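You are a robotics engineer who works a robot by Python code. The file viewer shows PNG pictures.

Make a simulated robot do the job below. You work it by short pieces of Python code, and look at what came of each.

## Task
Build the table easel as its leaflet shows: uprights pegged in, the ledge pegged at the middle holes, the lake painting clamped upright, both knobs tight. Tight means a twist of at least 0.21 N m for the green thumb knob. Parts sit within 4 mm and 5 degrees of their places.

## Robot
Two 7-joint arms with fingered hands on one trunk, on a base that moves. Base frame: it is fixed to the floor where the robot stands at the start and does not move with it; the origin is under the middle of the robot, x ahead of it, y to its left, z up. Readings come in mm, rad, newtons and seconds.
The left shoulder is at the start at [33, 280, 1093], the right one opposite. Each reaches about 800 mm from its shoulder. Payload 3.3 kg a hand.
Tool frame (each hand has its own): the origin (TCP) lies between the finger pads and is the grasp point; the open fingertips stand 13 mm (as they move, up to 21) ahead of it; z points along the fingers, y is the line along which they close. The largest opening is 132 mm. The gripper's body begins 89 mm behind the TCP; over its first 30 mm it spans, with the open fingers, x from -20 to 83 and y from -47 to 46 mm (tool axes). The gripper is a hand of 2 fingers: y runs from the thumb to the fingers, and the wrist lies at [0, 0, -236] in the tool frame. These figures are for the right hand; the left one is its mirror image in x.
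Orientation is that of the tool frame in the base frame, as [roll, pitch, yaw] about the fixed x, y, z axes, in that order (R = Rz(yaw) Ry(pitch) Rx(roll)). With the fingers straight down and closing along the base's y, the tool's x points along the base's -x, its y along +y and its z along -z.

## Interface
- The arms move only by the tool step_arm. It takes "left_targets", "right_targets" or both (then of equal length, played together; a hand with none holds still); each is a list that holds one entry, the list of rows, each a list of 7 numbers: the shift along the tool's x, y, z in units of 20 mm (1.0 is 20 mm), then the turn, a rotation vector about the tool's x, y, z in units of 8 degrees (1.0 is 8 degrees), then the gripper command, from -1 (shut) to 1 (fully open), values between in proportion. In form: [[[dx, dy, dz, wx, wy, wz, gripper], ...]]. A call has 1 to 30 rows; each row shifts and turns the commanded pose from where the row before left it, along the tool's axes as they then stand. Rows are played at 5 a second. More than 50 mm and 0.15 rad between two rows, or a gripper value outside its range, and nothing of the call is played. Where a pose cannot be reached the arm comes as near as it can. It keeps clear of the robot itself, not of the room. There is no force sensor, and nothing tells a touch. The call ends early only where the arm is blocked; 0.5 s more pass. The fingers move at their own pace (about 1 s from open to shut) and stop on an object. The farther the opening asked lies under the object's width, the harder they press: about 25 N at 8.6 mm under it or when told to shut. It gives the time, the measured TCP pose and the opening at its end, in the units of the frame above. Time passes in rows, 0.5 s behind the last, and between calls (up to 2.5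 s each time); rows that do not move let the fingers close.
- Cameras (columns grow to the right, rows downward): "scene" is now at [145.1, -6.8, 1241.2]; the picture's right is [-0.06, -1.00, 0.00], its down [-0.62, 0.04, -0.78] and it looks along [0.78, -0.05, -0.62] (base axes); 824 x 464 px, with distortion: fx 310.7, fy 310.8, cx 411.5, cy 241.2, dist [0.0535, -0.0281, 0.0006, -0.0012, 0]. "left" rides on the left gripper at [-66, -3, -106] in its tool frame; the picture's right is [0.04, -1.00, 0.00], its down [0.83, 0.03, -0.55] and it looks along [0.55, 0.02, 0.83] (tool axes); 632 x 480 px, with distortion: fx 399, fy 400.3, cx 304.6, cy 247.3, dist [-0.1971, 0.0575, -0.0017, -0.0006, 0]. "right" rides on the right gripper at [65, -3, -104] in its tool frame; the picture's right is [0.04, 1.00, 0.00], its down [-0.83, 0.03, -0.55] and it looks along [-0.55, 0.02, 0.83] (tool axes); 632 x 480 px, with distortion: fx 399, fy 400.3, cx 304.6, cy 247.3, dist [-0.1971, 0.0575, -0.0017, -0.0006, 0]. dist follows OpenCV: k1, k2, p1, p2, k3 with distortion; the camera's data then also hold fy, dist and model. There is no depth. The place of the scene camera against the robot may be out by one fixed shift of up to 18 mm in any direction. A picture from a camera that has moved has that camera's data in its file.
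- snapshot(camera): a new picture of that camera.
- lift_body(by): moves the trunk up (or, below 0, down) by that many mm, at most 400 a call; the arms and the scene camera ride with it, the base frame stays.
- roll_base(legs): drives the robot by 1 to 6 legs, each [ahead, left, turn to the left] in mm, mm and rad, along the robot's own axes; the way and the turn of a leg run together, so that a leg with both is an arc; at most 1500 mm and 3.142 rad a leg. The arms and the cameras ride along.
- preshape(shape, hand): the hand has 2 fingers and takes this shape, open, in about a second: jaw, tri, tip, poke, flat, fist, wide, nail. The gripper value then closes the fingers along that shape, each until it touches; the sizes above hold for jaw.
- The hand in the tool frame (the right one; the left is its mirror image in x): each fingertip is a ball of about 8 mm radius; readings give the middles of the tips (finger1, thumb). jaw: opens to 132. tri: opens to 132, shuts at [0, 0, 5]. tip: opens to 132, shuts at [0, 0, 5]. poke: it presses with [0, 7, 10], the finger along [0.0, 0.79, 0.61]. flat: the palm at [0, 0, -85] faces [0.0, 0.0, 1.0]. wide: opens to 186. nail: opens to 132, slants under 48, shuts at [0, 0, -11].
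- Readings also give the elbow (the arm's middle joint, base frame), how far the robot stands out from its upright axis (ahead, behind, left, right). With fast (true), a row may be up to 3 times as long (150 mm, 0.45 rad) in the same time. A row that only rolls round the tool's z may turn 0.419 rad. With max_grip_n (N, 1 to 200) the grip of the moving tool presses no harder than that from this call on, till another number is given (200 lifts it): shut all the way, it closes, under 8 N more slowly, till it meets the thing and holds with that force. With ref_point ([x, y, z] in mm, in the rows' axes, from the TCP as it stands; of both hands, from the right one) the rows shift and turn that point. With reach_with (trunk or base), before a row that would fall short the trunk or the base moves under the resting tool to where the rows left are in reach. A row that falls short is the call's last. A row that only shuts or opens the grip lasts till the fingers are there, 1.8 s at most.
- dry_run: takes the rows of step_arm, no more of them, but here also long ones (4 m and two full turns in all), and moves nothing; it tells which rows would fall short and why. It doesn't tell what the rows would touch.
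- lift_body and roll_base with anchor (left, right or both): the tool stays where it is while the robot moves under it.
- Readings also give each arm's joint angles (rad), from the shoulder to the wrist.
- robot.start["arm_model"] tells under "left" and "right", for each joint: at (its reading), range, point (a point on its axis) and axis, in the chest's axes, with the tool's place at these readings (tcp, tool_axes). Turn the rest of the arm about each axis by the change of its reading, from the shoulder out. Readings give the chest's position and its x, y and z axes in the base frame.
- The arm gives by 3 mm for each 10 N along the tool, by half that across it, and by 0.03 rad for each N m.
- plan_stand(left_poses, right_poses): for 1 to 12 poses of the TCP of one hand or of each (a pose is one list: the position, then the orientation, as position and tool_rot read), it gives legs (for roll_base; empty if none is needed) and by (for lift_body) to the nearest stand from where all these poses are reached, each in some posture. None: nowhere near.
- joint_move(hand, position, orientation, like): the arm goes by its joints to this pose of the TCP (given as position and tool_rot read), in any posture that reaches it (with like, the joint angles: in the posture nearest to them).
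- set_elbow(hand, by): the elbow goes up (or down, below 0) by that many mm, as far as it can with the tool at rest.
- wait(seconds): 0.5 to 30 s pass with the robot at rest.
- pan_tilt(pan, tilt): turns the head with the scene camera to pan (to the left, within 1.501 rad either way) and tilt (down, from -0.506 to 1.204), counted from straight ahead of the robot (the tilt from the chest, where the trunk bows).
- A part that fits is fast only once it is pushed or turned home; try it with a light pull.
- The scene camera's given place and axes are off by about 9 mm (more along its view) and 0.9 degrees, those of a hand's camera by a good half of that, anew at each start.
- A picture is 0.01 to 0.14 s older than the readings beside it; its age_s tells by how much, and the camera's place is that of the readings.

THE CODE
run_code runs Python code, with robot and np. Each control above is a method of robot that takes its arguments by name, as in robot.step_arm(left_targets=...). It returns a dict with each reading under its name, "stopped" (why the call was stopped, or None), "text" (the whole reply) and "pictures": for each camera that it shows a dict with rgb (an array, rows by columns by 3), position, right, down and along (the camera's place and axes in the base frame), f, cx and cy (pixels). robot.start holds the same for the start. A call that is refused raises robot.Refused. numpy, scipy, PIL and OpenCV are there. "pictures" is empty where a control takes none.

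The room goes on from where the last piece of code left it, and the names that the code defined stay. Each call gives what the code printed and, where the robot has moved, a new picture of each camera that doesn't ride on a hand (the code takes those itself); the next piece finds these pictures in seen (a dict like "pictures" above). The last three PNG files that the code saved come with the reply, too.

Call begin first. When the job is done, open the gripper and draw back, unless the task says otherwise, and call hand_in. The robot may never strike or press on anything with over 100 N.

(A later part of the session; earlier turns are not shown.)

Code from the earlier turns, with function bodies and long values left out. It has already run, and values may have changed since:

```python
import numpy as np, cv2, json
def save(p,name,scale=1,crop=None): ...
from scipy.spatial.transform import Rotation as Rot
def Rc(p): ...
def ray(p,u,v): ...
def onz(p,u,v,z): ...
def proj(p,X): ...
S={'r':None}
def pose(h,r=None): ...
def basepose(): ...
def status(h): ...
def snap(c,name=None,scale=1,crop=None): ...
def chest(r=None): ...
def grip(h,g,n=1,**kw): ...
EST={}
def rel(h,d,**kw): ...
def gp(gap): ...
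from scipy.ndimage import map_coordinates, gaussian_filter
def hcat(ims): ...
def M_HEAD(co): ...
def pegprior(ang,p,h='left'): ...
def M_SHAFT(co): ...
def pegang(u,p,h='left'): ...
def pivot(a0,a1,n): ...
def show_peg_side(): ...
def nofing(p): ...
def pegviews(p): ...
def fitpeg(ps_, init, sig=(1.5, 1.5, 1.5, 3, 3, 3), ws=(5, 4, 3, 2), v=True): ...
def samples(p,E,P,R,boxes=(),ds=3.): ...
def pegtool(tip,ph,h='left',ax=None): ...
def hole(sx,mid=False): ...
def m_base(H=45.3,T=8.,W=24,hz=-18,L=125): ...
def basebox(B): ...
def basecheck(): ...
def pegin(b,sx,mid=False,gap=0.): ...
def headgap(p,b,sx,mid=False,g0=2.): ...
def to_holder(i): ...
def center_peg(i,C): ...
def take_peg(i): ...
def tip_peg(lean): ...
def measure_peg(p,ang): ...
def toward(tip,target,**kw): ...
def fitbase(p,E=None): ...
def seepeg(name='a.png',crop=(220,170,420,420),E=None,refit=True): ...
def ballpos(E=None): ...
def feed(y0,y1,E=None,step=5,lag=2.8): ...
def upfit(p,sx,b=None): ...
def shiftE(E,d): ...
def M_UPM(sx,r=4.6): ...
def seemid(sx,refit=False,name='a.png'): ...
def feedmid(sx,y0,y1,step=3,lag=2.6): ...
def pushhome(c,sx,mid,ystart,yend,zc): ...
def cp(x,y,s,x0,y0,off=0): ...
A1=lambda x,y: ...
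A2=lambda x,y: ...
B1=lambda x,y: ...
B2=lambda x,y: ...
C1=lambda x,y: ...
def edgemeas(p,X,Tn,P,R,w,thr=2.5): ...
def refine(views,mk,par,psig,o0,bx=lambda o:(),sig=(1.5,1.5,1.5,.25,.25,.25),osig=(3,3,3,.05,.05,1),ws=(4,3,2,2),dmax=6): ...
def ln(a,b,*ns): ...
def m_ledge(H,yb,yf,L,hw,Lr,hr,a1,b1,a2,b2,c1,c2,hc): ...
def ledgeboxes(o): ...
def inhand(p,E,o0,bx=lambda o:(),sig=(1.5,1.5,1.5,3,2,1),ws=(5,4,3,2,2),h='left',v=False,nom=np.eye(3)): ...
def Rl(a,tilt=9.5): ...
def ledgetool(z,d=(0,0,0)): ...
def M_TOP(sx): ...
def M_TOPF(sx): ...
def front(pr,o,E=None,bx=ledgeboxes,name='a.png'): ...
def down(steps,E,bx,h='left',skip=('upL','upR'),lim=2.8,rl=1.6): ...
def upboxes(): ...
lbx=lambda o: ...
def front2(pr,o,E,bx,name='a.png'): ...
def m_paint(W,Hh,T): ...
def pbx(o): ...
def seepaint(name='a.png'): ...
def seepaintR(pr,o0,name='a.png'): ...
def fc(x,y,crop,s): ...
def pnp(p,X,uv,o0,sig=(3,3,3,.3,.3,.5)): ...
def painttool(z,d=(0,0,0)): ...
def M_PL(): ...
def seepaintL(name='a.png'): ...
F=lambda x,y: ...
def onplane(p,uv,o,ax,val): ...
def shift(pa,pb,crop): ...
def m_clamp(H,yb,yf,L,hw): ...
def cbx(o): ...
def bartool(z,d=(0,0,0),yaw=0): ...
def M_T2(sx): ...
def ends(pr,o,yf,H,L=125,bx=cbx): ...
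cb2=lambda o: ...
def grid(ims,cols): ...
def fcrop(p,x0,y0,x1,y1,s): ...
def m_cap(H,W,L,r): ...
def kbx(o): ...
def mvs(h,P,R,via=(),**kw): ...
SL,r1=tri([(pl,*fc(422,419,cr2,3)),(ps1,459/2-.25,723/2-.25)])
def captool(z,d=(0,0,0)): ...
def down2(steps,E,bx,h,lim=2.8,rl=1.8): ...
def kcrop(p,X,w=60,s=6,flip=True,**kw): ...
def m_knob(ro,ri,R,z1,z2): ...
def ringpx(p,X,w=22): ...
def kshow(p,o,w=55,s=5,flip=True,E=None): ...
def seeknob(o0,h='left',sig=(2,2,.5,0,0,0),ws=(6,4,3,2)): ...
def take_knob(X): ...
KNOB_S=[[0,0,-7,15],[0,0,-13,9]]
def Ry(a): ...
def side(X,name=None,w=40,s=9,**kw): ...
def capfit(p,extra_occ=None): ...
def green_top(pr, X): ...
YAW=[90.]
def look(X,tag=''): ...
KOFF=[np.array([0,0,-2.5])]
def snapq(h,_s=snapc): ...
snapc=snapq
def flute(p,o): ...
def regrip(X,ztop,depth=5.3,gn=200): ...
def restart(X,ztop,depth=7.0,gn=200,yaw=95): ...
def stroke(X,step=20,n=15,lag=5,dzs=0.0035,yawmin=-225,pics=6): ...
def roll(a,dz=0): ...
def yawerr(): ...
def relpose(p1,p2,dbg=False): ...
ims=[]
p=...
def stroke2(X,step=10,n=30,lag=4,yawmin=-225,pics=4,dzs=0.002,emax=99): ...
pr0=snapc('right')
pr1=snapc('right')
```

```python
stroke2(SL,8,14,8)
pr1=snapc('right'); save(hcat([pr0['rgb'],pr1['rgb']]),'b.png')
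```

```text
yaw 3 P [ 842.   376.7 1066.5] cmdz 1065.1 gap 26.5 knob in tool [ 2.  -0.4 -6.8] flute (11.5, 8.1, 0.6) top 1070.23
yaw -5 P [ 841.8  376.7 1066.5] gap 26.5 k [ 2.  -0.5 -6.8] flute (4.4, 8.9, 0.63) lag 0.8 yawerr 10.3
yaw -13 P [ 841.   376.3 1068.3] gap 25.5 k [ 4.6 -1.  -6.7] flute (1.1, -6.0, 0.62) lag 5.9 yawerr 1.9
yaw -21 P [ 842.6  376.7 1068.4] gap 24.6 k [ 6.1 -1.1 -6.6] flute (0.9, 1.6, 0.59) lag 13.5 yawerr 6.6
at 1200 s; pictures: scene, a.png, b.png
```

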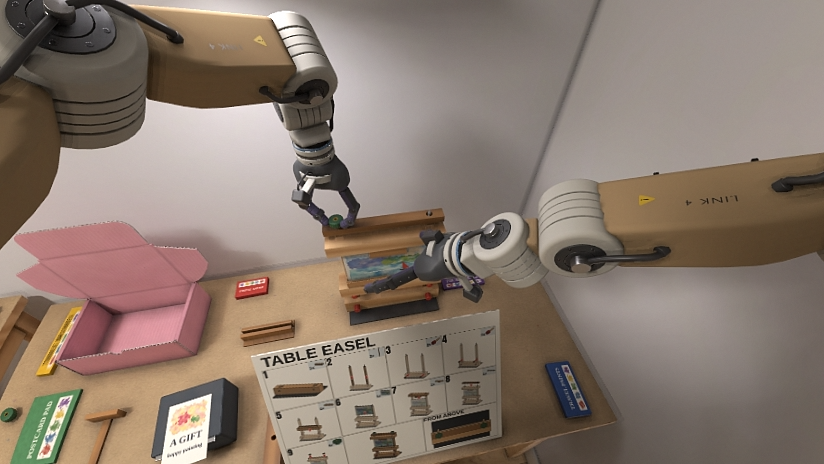

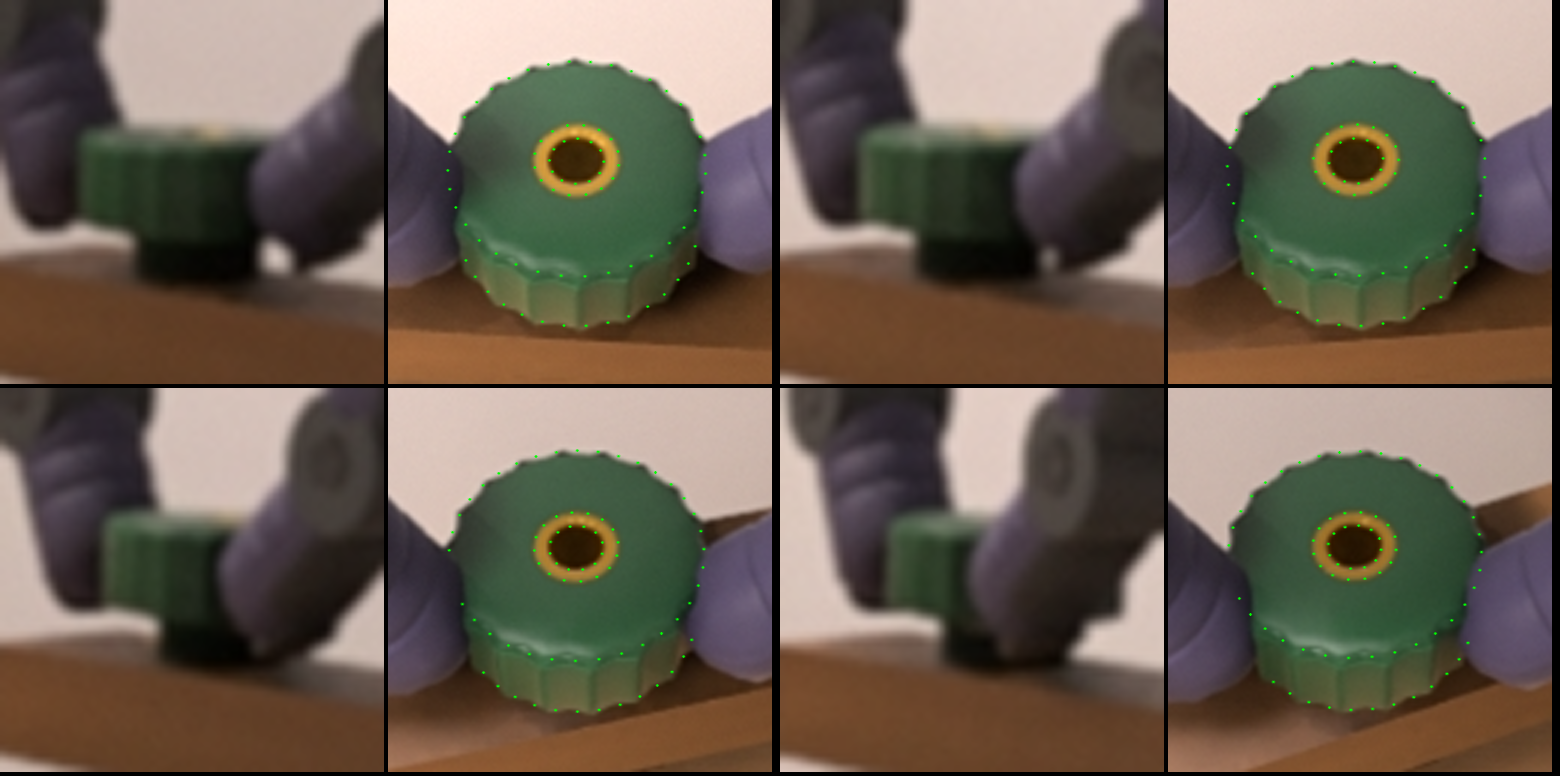

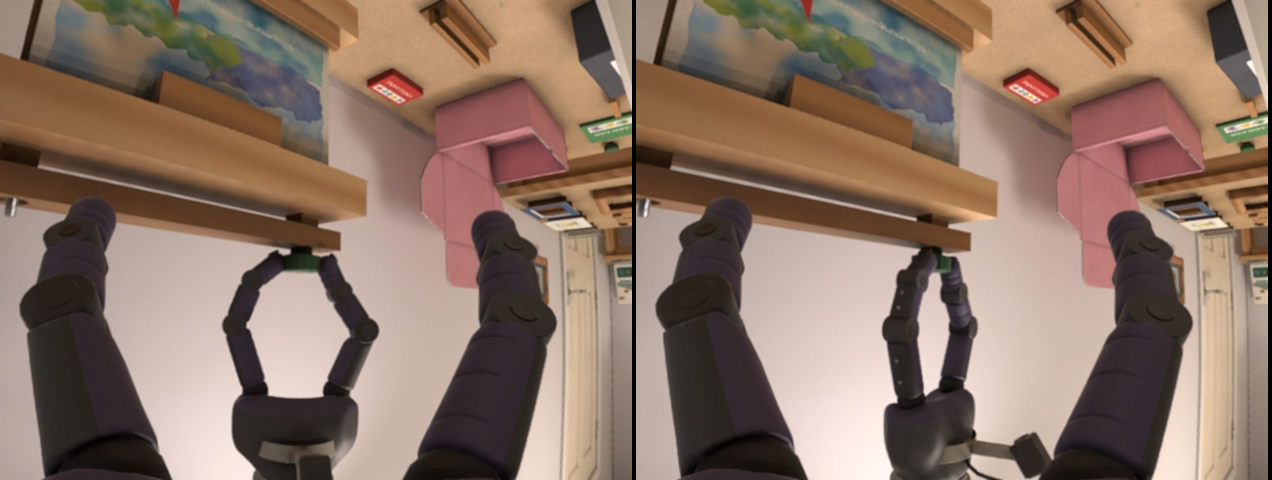

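```python
pa=snapc('left'); grip('left',gp(42),n=2); pb=snapc('left'); pr2=snapc('right')
print(yawerr()); status('left')
save(hcat([pa['rgb'],pb['rgb']]),'a.png'); save(hcat([pr0['rgb'],pr2['rgb']]),'b.png')
```

```text
2.6
left P [ 843.6  376.1 1068.5] z [ 0.003 -0.003 -1.   ] y [ 0.934 -0.356  0.004] gap 42.9 q [1.799, 0.136, -2.29, 0.911, -1.129, 0.586, 0.855] elb [ 711.  205. 1422.]
at 1201 s; pictures: scene, a.png, b.png
```

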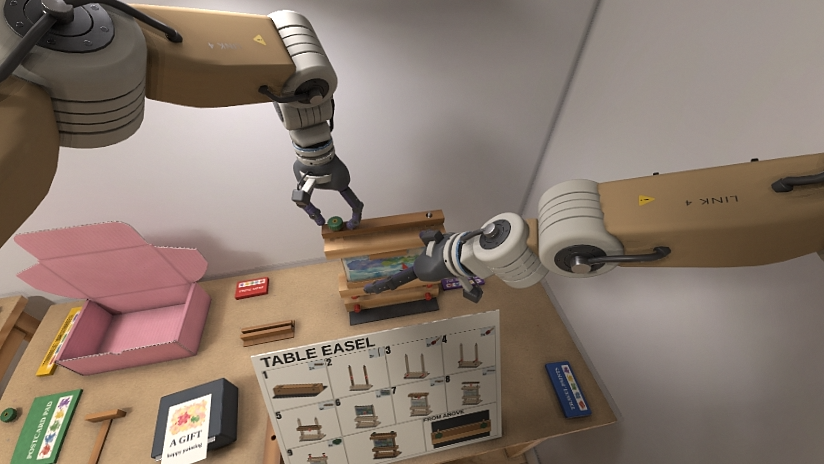

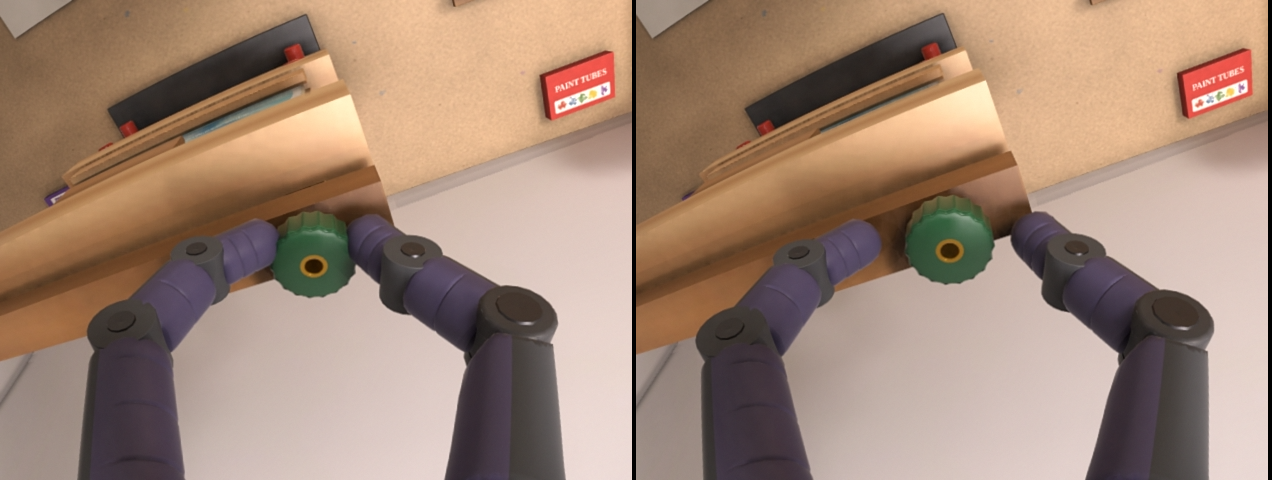

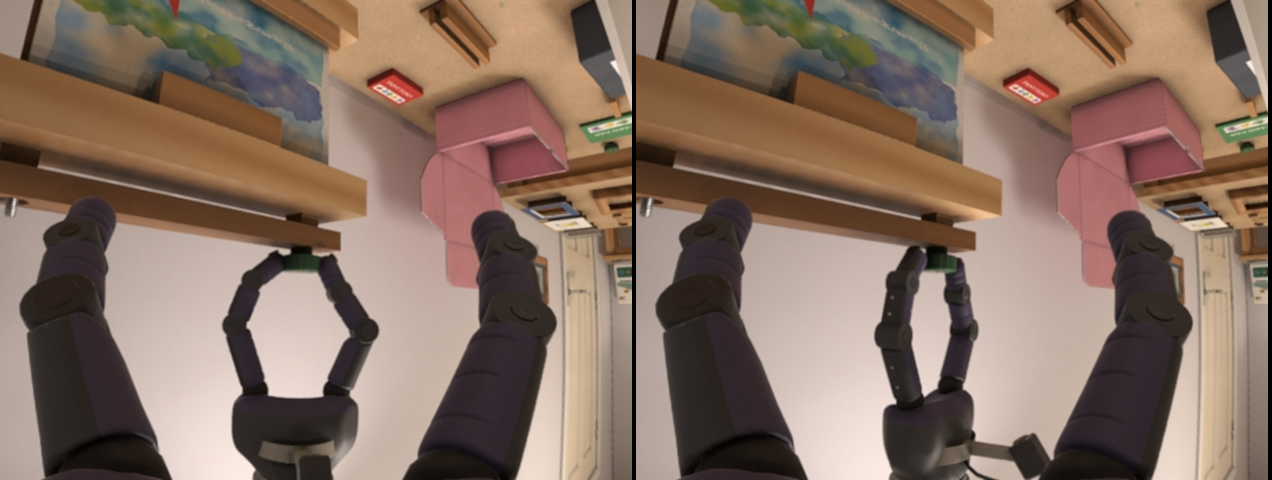

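```python
from scipy.optimize import least_squares
from itertools import product
def bgmask(p):
    H,W=p['rgb'].shape[:2]; m=np.full((H,W),255,np.uint8)
    for box in (((815,330,1015),(1060,395,1075)),((810,320,738),(1065,430,1015))):
        C=np.array(list(product(*[np.linspace(a,b,8) for a,b in zip(*box)]))); Xc=(C-p['position'])@Rc(p); k=(Xc[:,2]>20)&(np.abs(Xc[:,0]/Xc[:,2])<1.2)&(np.abs(Xc[:,1]/Xc[:,2])<1.2)
        if k.sum()>3: cv2.fillConvexPoly(m,cv2.convexHull(proj(p,C[k]).astype(np.int32)),0)
    for poly in ([(60,480),(70,300),(170,215),(290,195),(290,290),(190,350),(200,480)],[(580,480),(575,290),(450,215),(330,195),(330,290),(435,360),(435,480)]):
        cv2.fillPoly(m,[np.array(poly,np.int32)],0)
    return cv2.erode(m,np.ones((15,15),np.uint8))
def depthpts(p,U):
    out=[]
    for u in U:
        o,d=ray(p,*u); c=[]
        t=(745-o[2])/d[2]; X=o+t*d
        if t>0 and -700<X[0]<1368 and 0<X[1]<545: c.append(t)
        if d[2]<0: c.append(-o[2]/d[2])
        if d[1]>0: c.append((551-o[1])/d[1])
        if d[0]>0: c.append((1378-o[0])/d[0])
        c.append(2500); out.append(o+min(c)*d)
    return np.array(out)
def relpose(p1,p2,dbg=None):
    g=lambda p:gaussian_filter(np.log(p['rgb'].astype(float).mean(2)+15),.8)
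    f=lambda a:np.clip((a-gaussian_filter(a,8))*250+128,0,255).astype(np.uint8)
    g1,g2=f(g(p1)),f(g(p2)); m=bgmask(p1)
    pts=cv2.goodFeaturesToTrack(g1,120,0.03,10,mask=m,blockSize=9)
    q,st,er=cv2.calcOpticalFlowPyrLK(g1,g2,pts,None,winSize=(19,19),maxLevel=2,criteria=(3,50,.001)); k=st[:,0]==1
    u1=pts[k,0].astype(float); u2=q[k,0].astype(float); X=depthpts(p1,u1); P=p1['poses']['left'][0]; u1=proj(p1,X)
    def res(x):
        Y=(X-P-x[:3])@Rot.from_rotvec(x[3:]/1000).as_matrix()+P
        return np.r_[(proj(p1,Y)-u2).ravel(),x[:3]*.1]
    s=least_squares(res,np.zeros(6),loss='cauchy',f_scale=.2,diff_step=None,x_scale=1.); r=res(s.x)[:-3].reshape(-1,2); J=s.jac; sg=np.median(np.abs(r))*1.5
    cov=np.linalg.inv(J.T@J)*sg**2
    if dbg:
        im=p1['rgb'].copy(); im[m==0]//=2
        for a,b,e in zip(u1,u2,r): cv2.line(im,tuple(np.int32(a)),tuple(np.int32(a+(b-a)*10)),(0,255,0) if np.hypot(*e)<.4 else (255,0,0),1); cv2.circle(im,tuple(np.int32(a)),2,(255,255,0),1)
        save(im,dbg)
    return s.x.round(2),round(float(np.sqrt(cov[5,5])),2),len(u1),round(float(sg),2)
print(relpose(pa,pb,'b.png'))
restart(SL,1068.8,depth=7.0,yaw=105)
im,p,o=look(SL); save(im,'a.png')
```

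```text
(array([ 1.37, -0.42,  0.25,  2.96, -0.7 , -3.67]), 0.08, 16, 0.04)
knob top [ 842.7  377.1 1070.2] in tool from ball [ 0.25  0.43 -6.69] axis [ 0.009 -0.003 -1.   ]
gap 24.7
 yaw 105 P [ 842.3  376.7 1067. ] cmdz 1065.0 gap 24.7 knob in tool [ 0.9  0.1 -7.4] flute (2.8, -2.3, 0.62) top 1068.76
at 1208 s; pictures: scene, b.png, a.png
```

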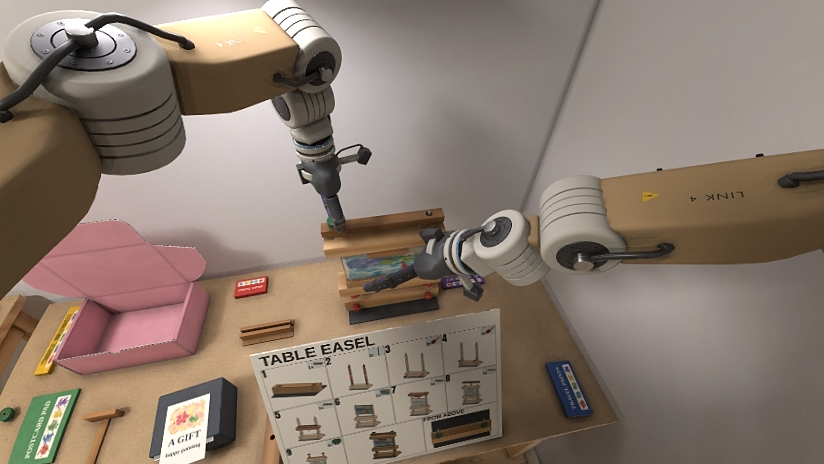

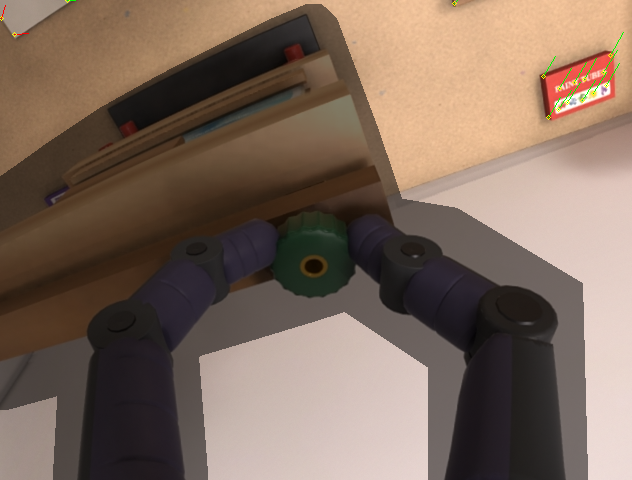

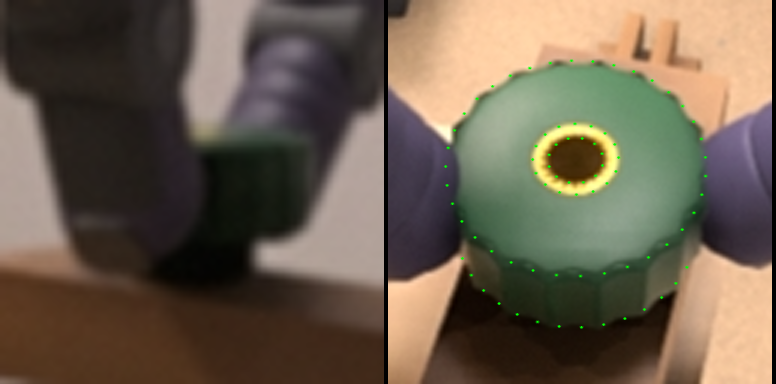

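```python
def recentre(dx,dy=0,dz=0):
    grip('left',gp(36),n=1); rel('left',EST['left'][1]@[dx,dy,dz],filt=False,chk=False,v=False,step=4); print('gap',grip('left',-1,n=2,max_grip_n=200))
recentre(0.7)
im,p,o=look(SL)
def tighten(X,step=4,n=6,slip=.75,kmax=2.2,emax=14):
    import io,contextlib
    with contextlib.redirect_stdout(io.StringIO()): im,p,o=look(X)
    ims=[im]; F0=flute(p,o); last=F0[1]; lag=0; cum=0; k0=KOFF[0].copy()
    for i in range(n):
        roll(-step)
        with contextlib.redirect_stdout(io.StringIO()): im,p2,o=look(X)
        ims.append(im); F=flute(p2,o); d=(F[1]-last+4)%20-4; lag+=d; last=F[1]
        x,s,nn,sg=relpose(p,p2); cum+=x[5]+np.radians(step)*1000; p=p2
        print('yaw',YAW[0],'gap',S['r']['left_finger_gap'],'k',(KOFF[0]-[0,0,5]).round(1),'flute',F,'lag',round(lag,1),'hand lag mrad',round(cum,1),'+-',s,nn,'yawerr',yawerr())
        if abs(KOFF[0][0])>kmax or cum>emax: break
    save(grid(ims[-4:],2),'a.png'); return p
p=tighten(SL,4,4)
```

```text
gap 26.1
 yaw 105 P [ 841.8  376.5 1066.4] cmdz 1065.0 gap 26.1 knob in tool [ 0.8 -0.6 -7.4] flute (3.0, -2.1, 0.59) top 1068.64
yaw 101 gap 26.1 k [ 1.7 -0.4 -7.5] flute (2.9, 1.5, 0.57) lag 3.7 hand lag mrad 65.9 +- 239.08 45 yawerr 6.3
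at 1211 s; pictures: scene, a.png
```

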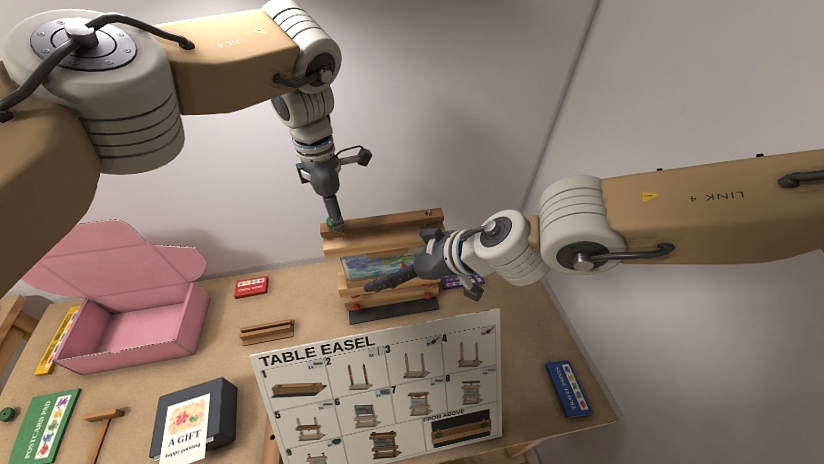

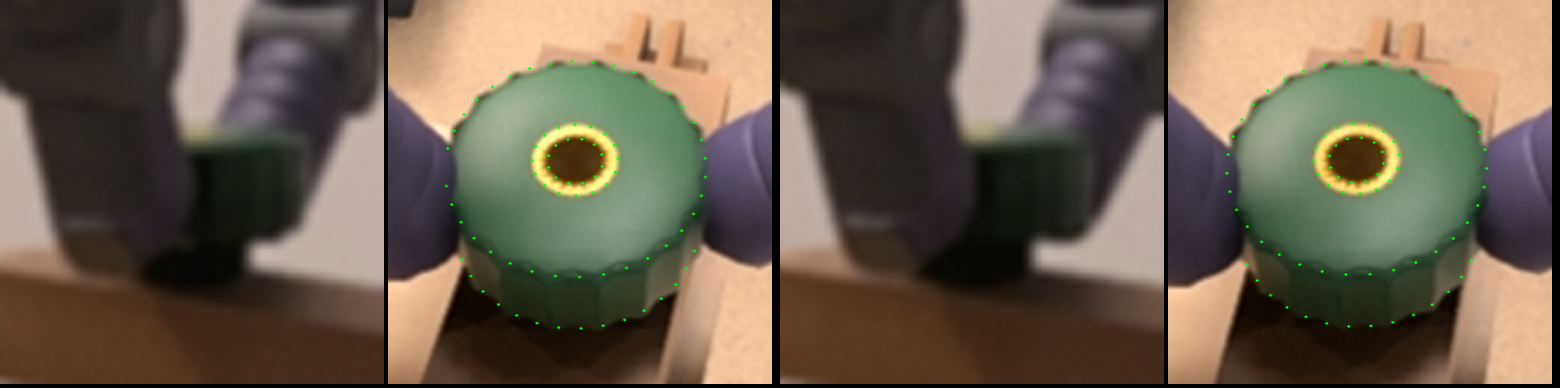

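```python
import io,contextlib
def qlook(X):
    with contextlib.redirect_stdout(io.StringIO()): return look(X)
def tighten(X,step=4,n=6,kmax=2.8):
    im,p,o=qlook(X); ims=[im]; F0=flute(p,o); last=F0[1]; lag=0; print('start',YAW[0],'k',(KOFF[0]-[0,0,5]).round(1),F0,'yawerr',yawerr())
    for i in range(n):
        roll(-step); im,p,o=qlook(X)
        ims.append(im); F=flute(p,o); d=(F[1]-last+4)%20-4; lag+=d; last=F[1]
        print('yaw',YAW[0],'P',pose('left')[0].round(1),'gap',S['r']['left_finger_gap'],'k',(KOFF[0]-[0,0,5]).round(1),'flute',F,'lag',round(lag,1),'yawerr',yawerr())
        if abs(KOFF[0][0])>kmax: break
    save(grid(ims[-4:],2),'a.png'); return p
def release(dbg=None):
    pa=snapc('left'); grip('left',gp(40),n=2); pb=snapc('left'); x,s,n,sg=relpose(pa,pb,dbg)
    print('spring-back',x,'+-',s,n,'=> torque %.2f Nm'%(-x[5]/30)); return pb
p=tighten(SL,4,3)
```

```text
start 101 k [ 1.9 -0.4 -7.2] (2.8, 1.4, 0.6) yawerr 6.3
yaw 97 P [ 842.1  376.8 1066.3] gap 26.4 k [ 2.7 -0.2 -7.5] flute (2.4, 5.2, 0.57) lag 3.8 yawerr 4.1
yaw 93 P [ 841.3  376.3 1066.5] gap 26.2 k [ 2.3 -0.1 -7.4] flute (2.2, 8.7, 0.58) lag 7.3 yawerr 5.9
yaw 89 P [ 841.4  377.2 1067.8] gap 25.9 k [ 1.6 -0.2 -7.1] flute (1.9, -7.7, 0.53) lag 10.9 yawerr 12.7
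at 1213 s; pictures: scene, a.png
```

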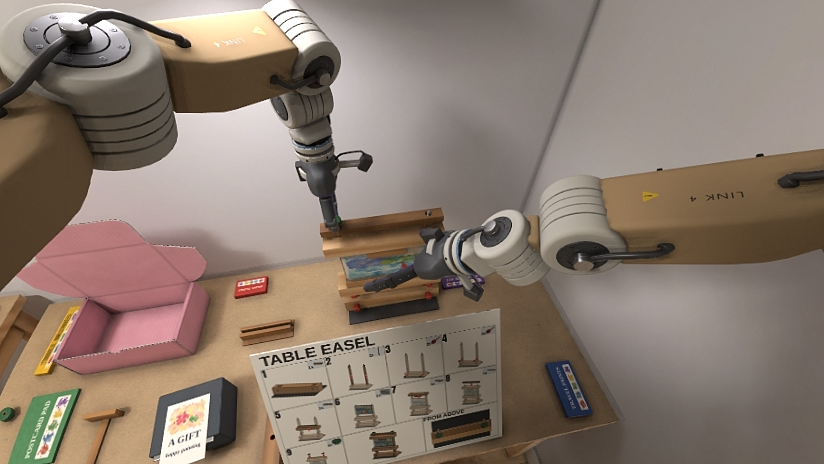

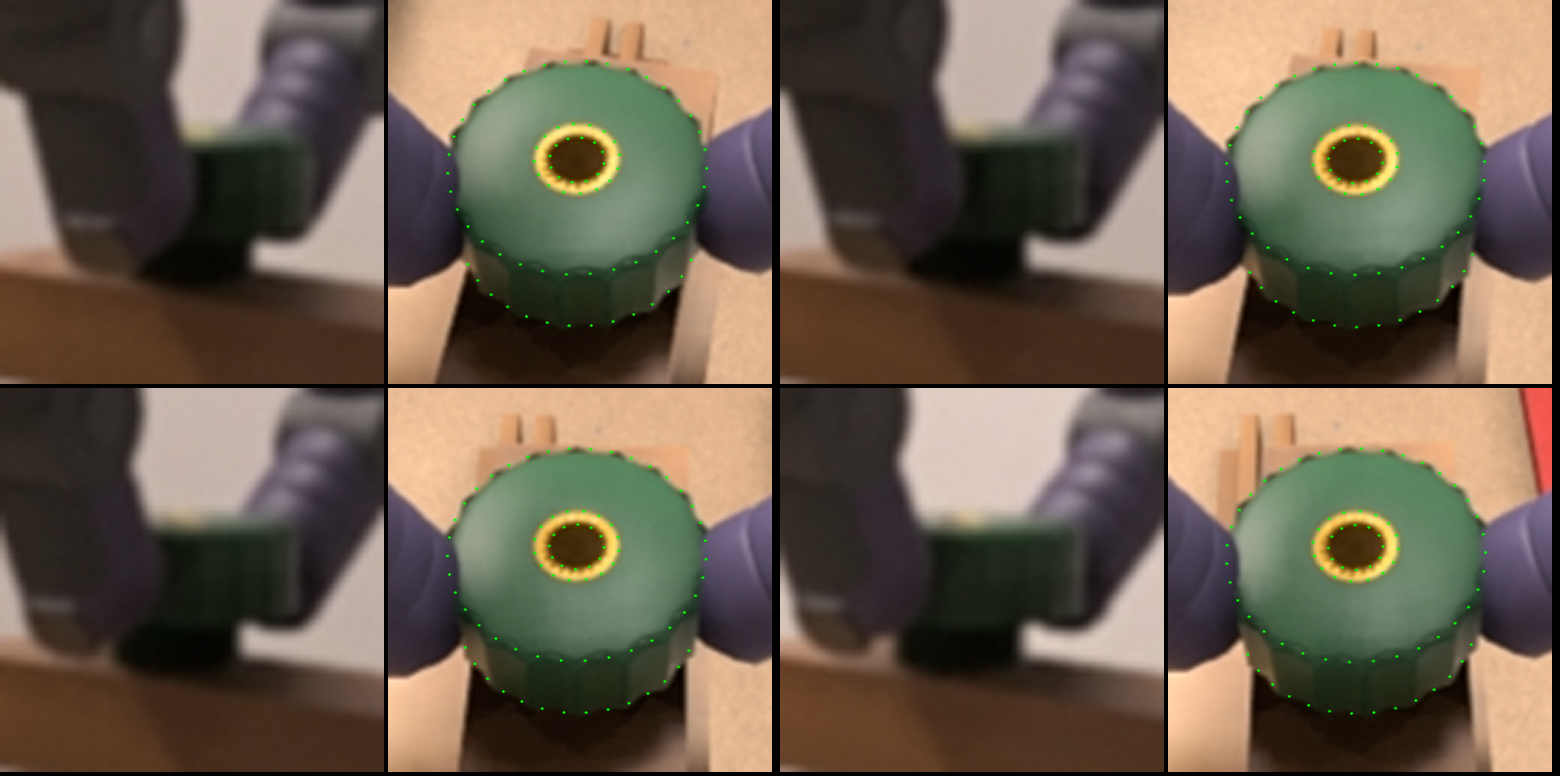

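```python
pb=release('b.png'); print(yawerr())
im,p,o=look(SL); save(im,'a.png')
```

```text
spring-back [-0.14 -0.32  0.37 -0.47  0.29 -4.13] +- 0.13 51 => torque 0.14 Nm
6.7
 yaw 89 P [ 842.2  376.1 1068.2] cmdz 1065.0 gap 41.0 knob in tool [ 1.4 -0.4 -7.1] flute (1.9, -7.5, 0.5) top 1068.51
at 1215 s; pictures: scene, b.png, a.png
```

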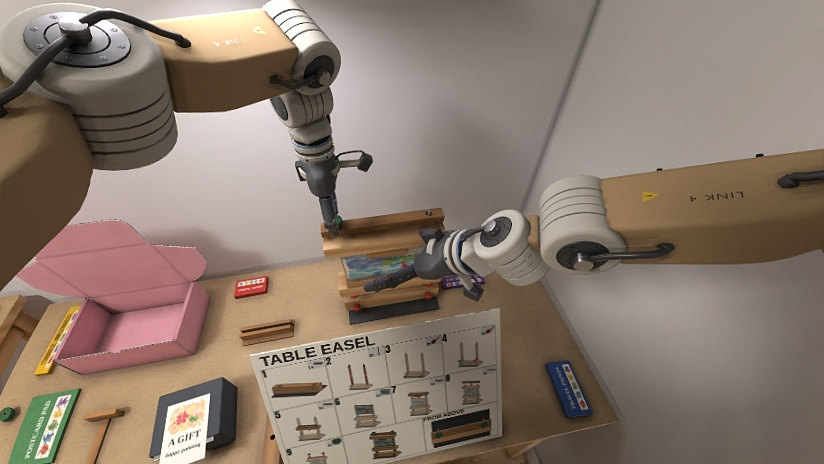

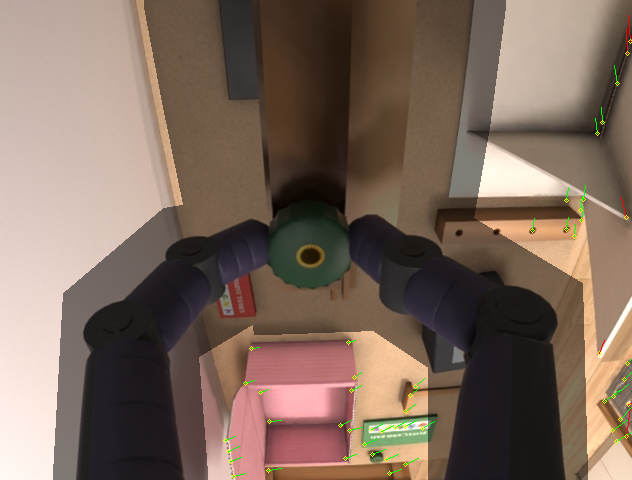

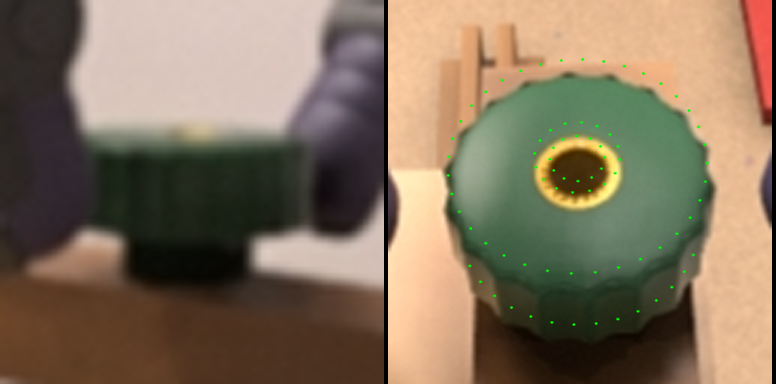

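```python
print(S['r']['text'][:1800])
def tips():
    r=S['r']; return {k:v for k,v in r.items() if k.startswith('left') and ('tip' in k or 'finger' in k or 'thumb' in k)}
regrip(SL,1068.8,7.0); print(tips()); pc=snapc('left')
print(grip('left',-1,n=5),tips())
im,p,o=look(SL); save(hcat([pc['rgb'],p['rgb']]),'a.png')
```

```text
time: 1214.8
left_position: [1412.3, 38.1, 1068.2]
left_tool_rot: [-3.135, -0.006, 2.698]
left_finger_gap: 41.0
left_shape: jaw
left_fingertips: [[0.8, 27.7, 5.3], [0.1, -28.8, 5.2]]
left_joint angles: [1.709, 0.122, -2.044, 0.71, -1.375, 0.429, 2.548]
left_elbow: [1230.3, -63.1, 1395.4]
right_position: [1459.7, -116.8, 1069.5]
right_tool_rot: [-3.136, 0.835, -1.301]
right_finger_gap: 131.9
right_shape: jaw
right_fingertips: [[-0.4, 73.8, 4.7], [-0.1, -75.8, 5.3]]
right_joint angles: [1.646, 0.082, -2.087, 1.618, -0.283, -0.293, 0.339]
right_elbow: [1617.7, -477.7, 1375.5]
left joints allow a turn about the tool's z of: [5.934, -0.524]
trunk travel left (down, up): [-650.0, 111.0]
robot x, y, heading: [1196.4, -490.5, 0.748]
stands out: [580.0, 309.0, 366.0, 346.0]
chest position: [1202.4, -483.8, 1368.4]
chest axes: [[0.7326, 0.6806, -0.0066], [-0.6806, 0.7326, -0.0005], [0.0045, 0.0049, 1.0]]
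head pan, tilt: [0.202, 0.848]
knob top [ 842.7  375.7 1069.1] in tool from ball [-0.33 -0.33 -6.67] axis [ 0.009 -0.007 -1.   ]
gap 22.7
{'left_finger_gap': 22.7, 'left_fingertips': [[-0.3, 20.5, 5.3], [0.4, -17.3, 3.7]]}
22.7 {'left_finger_gap': 22.7, 'left_fingertips': [[-0.3, 20.5, 5.3], [0.4, -17.3, 3.7]]}
 yaw 89 P [ 842.4  377.4 1067.4] cmdz 1065.0 gap 22.7 knob in tool [-0.5  1.8 -7.1] flute (2.8, -6.5, 0.55) top 1068.84
at 1217 s; pictures: scene, a.png
```

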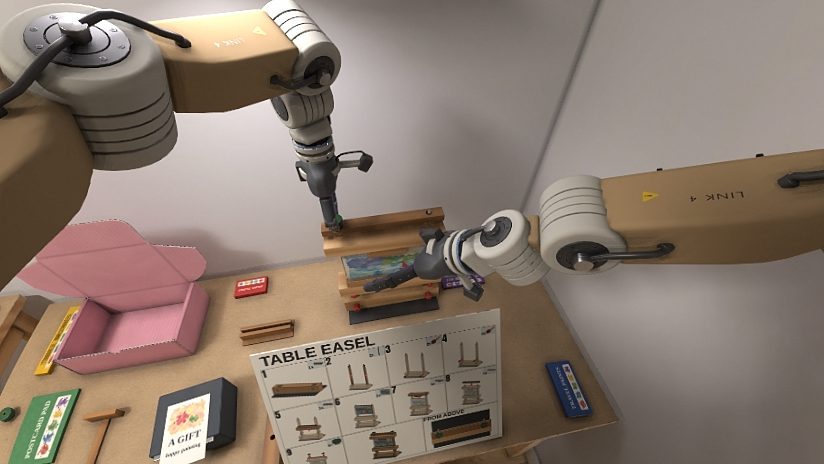

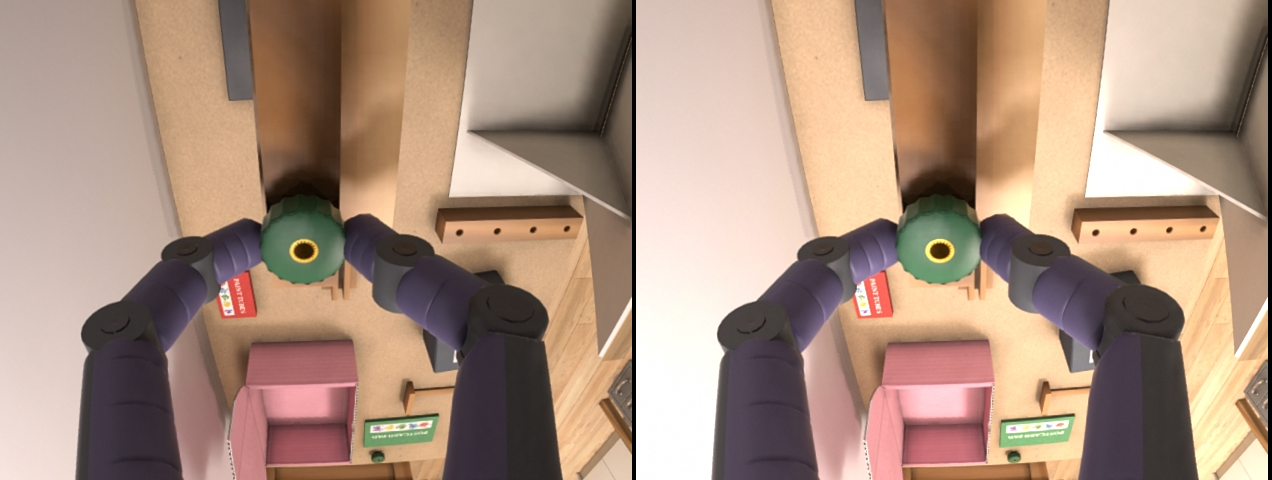

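```python
def tighten(X,step=4,n=6,kmax=2.8):
    im,p,o=qlook(X); ims=[im]; F0=flute(p,o); last=F0[1]; lag=0; print('start',YAW[0],'k',(KOFF[0]-[0,0,5]).round(1),F0,'yawerr',yawerr(),S['r']['left_fingertips'])
    for i in range(n):
        roll(-step); im,p,o=qlook(X)
        ims.append(im); F=flute(p,o); d=(F[1]-last+4)%20-4; lag+=d; last=F[1]
        print('yaw',YAW[0],'P',pose('left')[0].round(1),'gap',S['r']['left_finger_gap'],'k',(KOFF[0]-[0,0,5]).round(1),'flute',F,'lag',round(lag,1),'yawerr',yawerr(),S['r']['left_fingertips'])
        if abs(KOFF[0][0])>kmax: break
    save(grid(ims[-4:],2),'a.png'); return p
p=tighten(SL,5,4)
```

```text
start 89 k [-0.7  1.8 -7.4] (2.5, -6.9, 0.56) yawerr 6.7 [[-0.3, 20.5, 5.3], [0.4, -17.3, 3.7]]
yaw 84 P [ 842.5  377.6 1067.3] gap 22.7 k [-0.6  1.9 -7.3] flute (0.8, -3.6, 0.56) lag 3.3 yawerr 10.0 [[-0.3, 20.5, 5.3], [0.4, -17.3, 3.7]]
yaw 79 P [ 841.9  377.5 1066.2] gap 22.7 k [-0.7  1.9 -7.4] flute (18.8, -0.9, 0.56) lag 6.0 yawerr 12.2 [[-0.3, 20.5, 5.3], [0.4, -17.3, 3.7]]
yaw 74 P [ 841.6  376.1 1067.2] gap 22.7 k [-0.4  2.  -7.1] flute (14.9, 0.1, 0.56) lag 7.0 yawerr 15.5 [[-0.3, 20.5, 5.3], [0.4, -17.3, 3.7]]
yaw 69 P [ 841.6  376.2 1067.2] gap 22.7 k [-0.4  2.  -6.9] flute (10.4, 0.5, 0.57) lag 7.4 yawerr 14.8 [[-0.3, 20.5, 5.3], [0.4, -17.3, 3.7]]
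at 1219 s; pictures: scene, a.png
```

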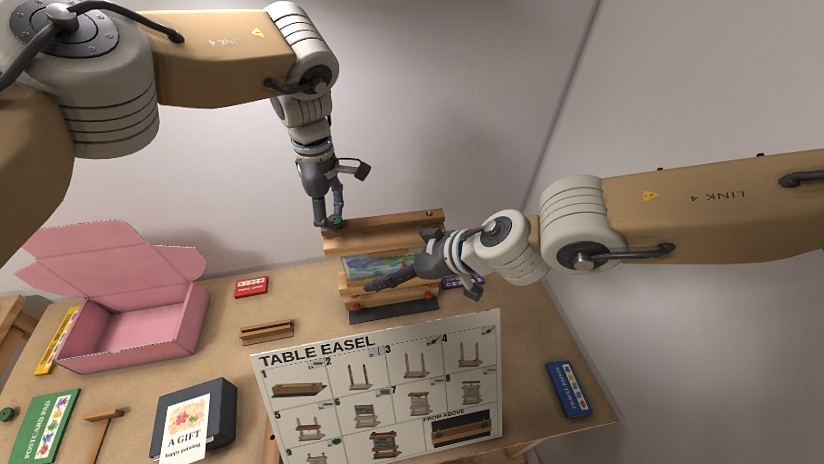

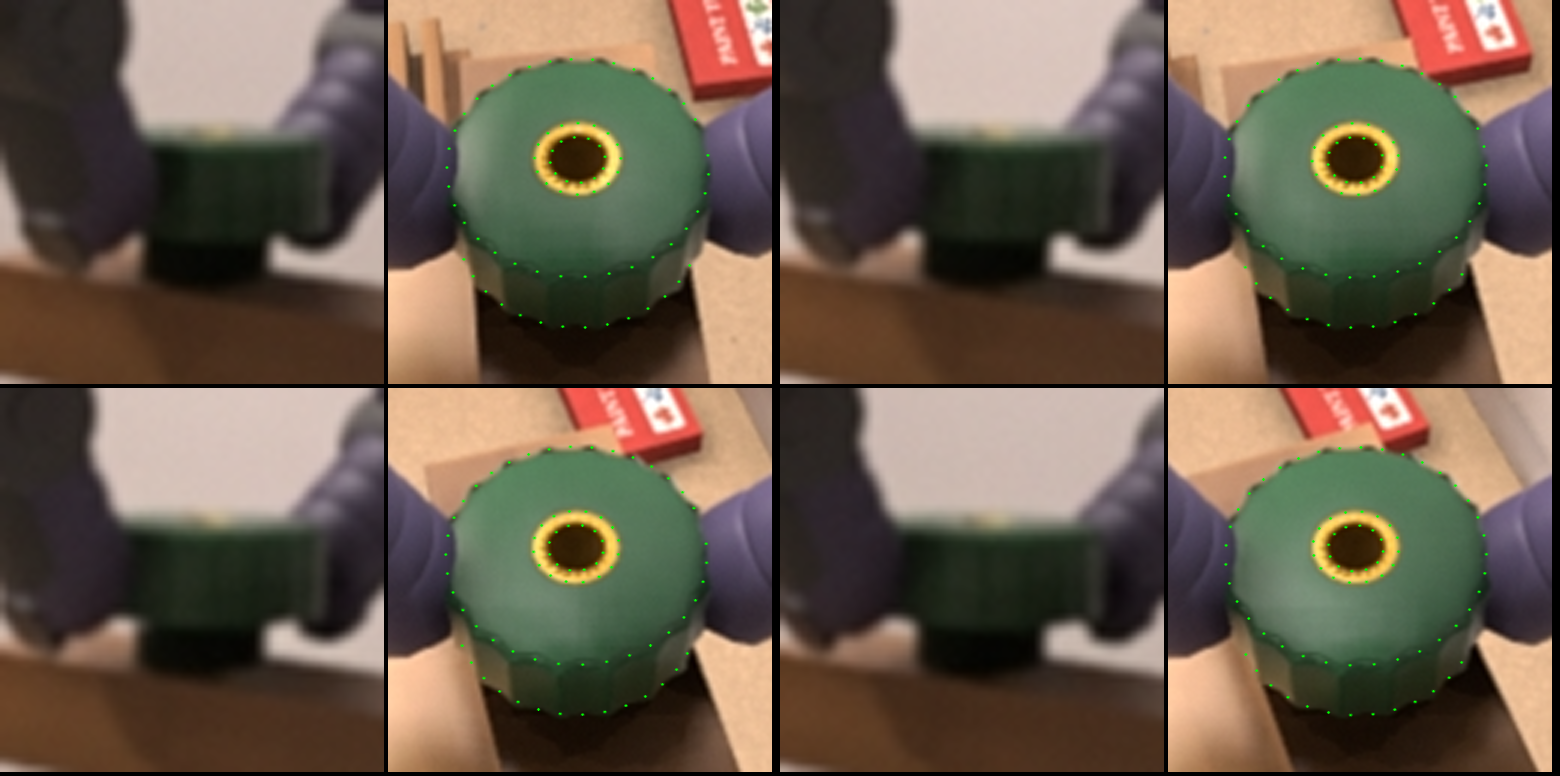

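```python
p=tighten(SL,5,2)
pb=release('b.png'); print(yawerr())
im,p,o=look(SL)
```

```text
start 69 k [-0.5  2.  -7. ] (10.3, 0.4, 0.58) yawerr 14.8 [[-0.3, 20.5, 5.3], [0.4, -17.3, 3.7]]
yaw 64 P [ 841.7  376.  1067.3] gap 23.2 k [-0.2  2.  -7.1] flute (6.8, 1.9, 0.59) lag 1.5 yawerr 19.0 [[-0.3, 20.5, 5.3], [0.4, -17.3, 3.7]]
yaw 59 P [ 841.7  376.  1067.3] gap 23.2 k [ 0.2  1.9 -6.6] flute (3.5, 3.4, 0.6) lag 3.0 yawerr 16.3 [[-0.3, 20.5, 5.3], [0.4, -17.3, 3.7]]
spring-back [  0.52   0.25   0.41  -1.59  -0.68 -13.73] +- 0.13 40 => torque 0.46 Nm
4.3
 yaw 59 P [ 841.9  377.  1067.5] cmdz 1065.0 gap 40.8 knob in tool [ 0.7  1.5 -6.5] flute (3.9, 4.7, 0.58) top 1068.44
at 1222 s; pictures: scene, a.png, b.png
```

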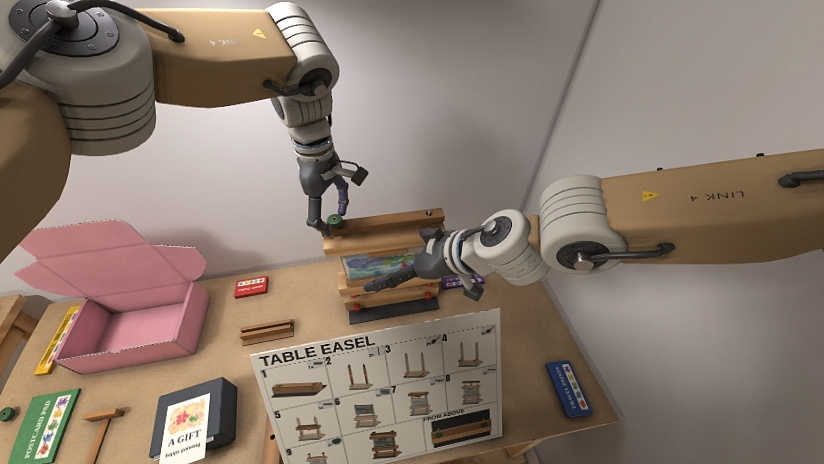

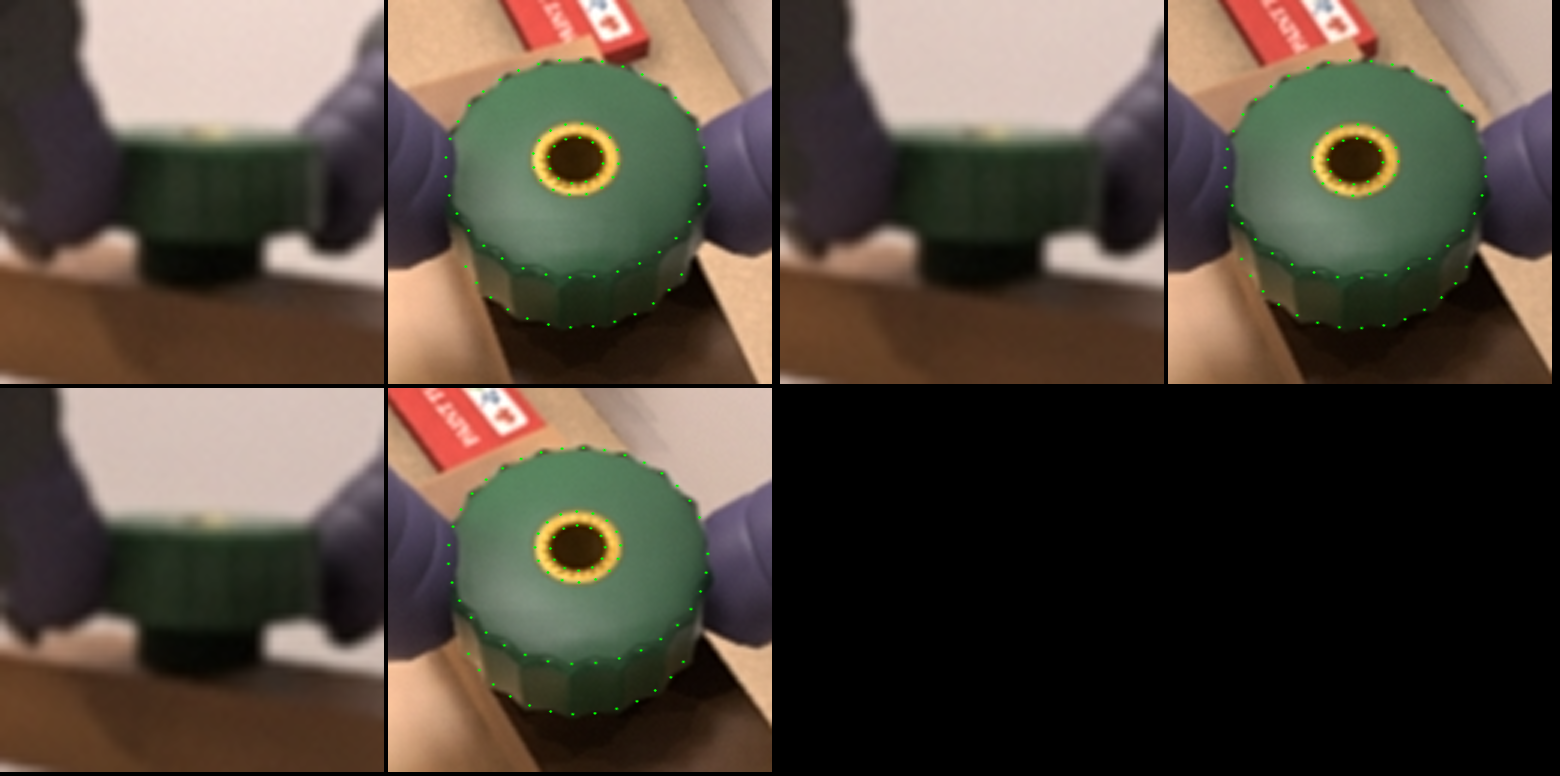

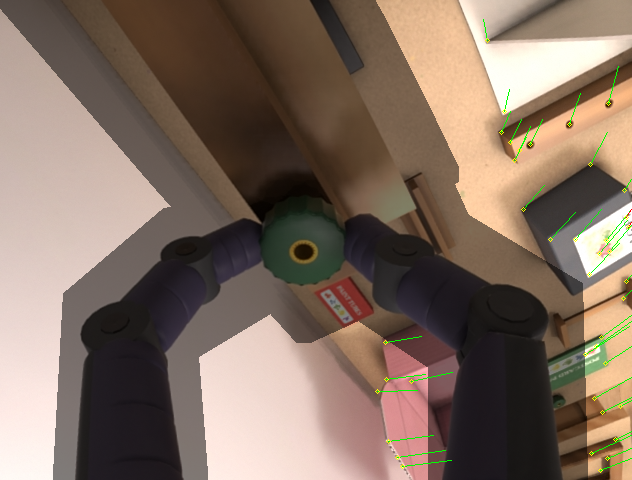

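```python
grip('left',gp(50)); rel('left',[0,0,45],filt=False,chk=False,v=False,step=10); roll(90-YAW[0]); status('left')
pr=snapc('right'); save(hcat([pr0['rgb'],pr['rgb']]),'a.png')
print(KNOB_S, basepose(), chest()[0])
```

```text
left P [ 842.1  378.  1111.6] z [ 0.    -0.002 -1.   ] y [-0.007  1.    -0.002] gap 49.4 q [1.812, 0.131, -2.103, 0.78, -1.379, 0.52, 2.602] elb [ 713.  203. 1431.]
[[0, 0, -7, 15], [0, 0, -13, 9]] (array([ 867.968, -194.353]), np.float64(67.65724307578557)) [ 871.624 -186.054 1374.3  ]
at 1226 s; pictures: scene, a.png
```

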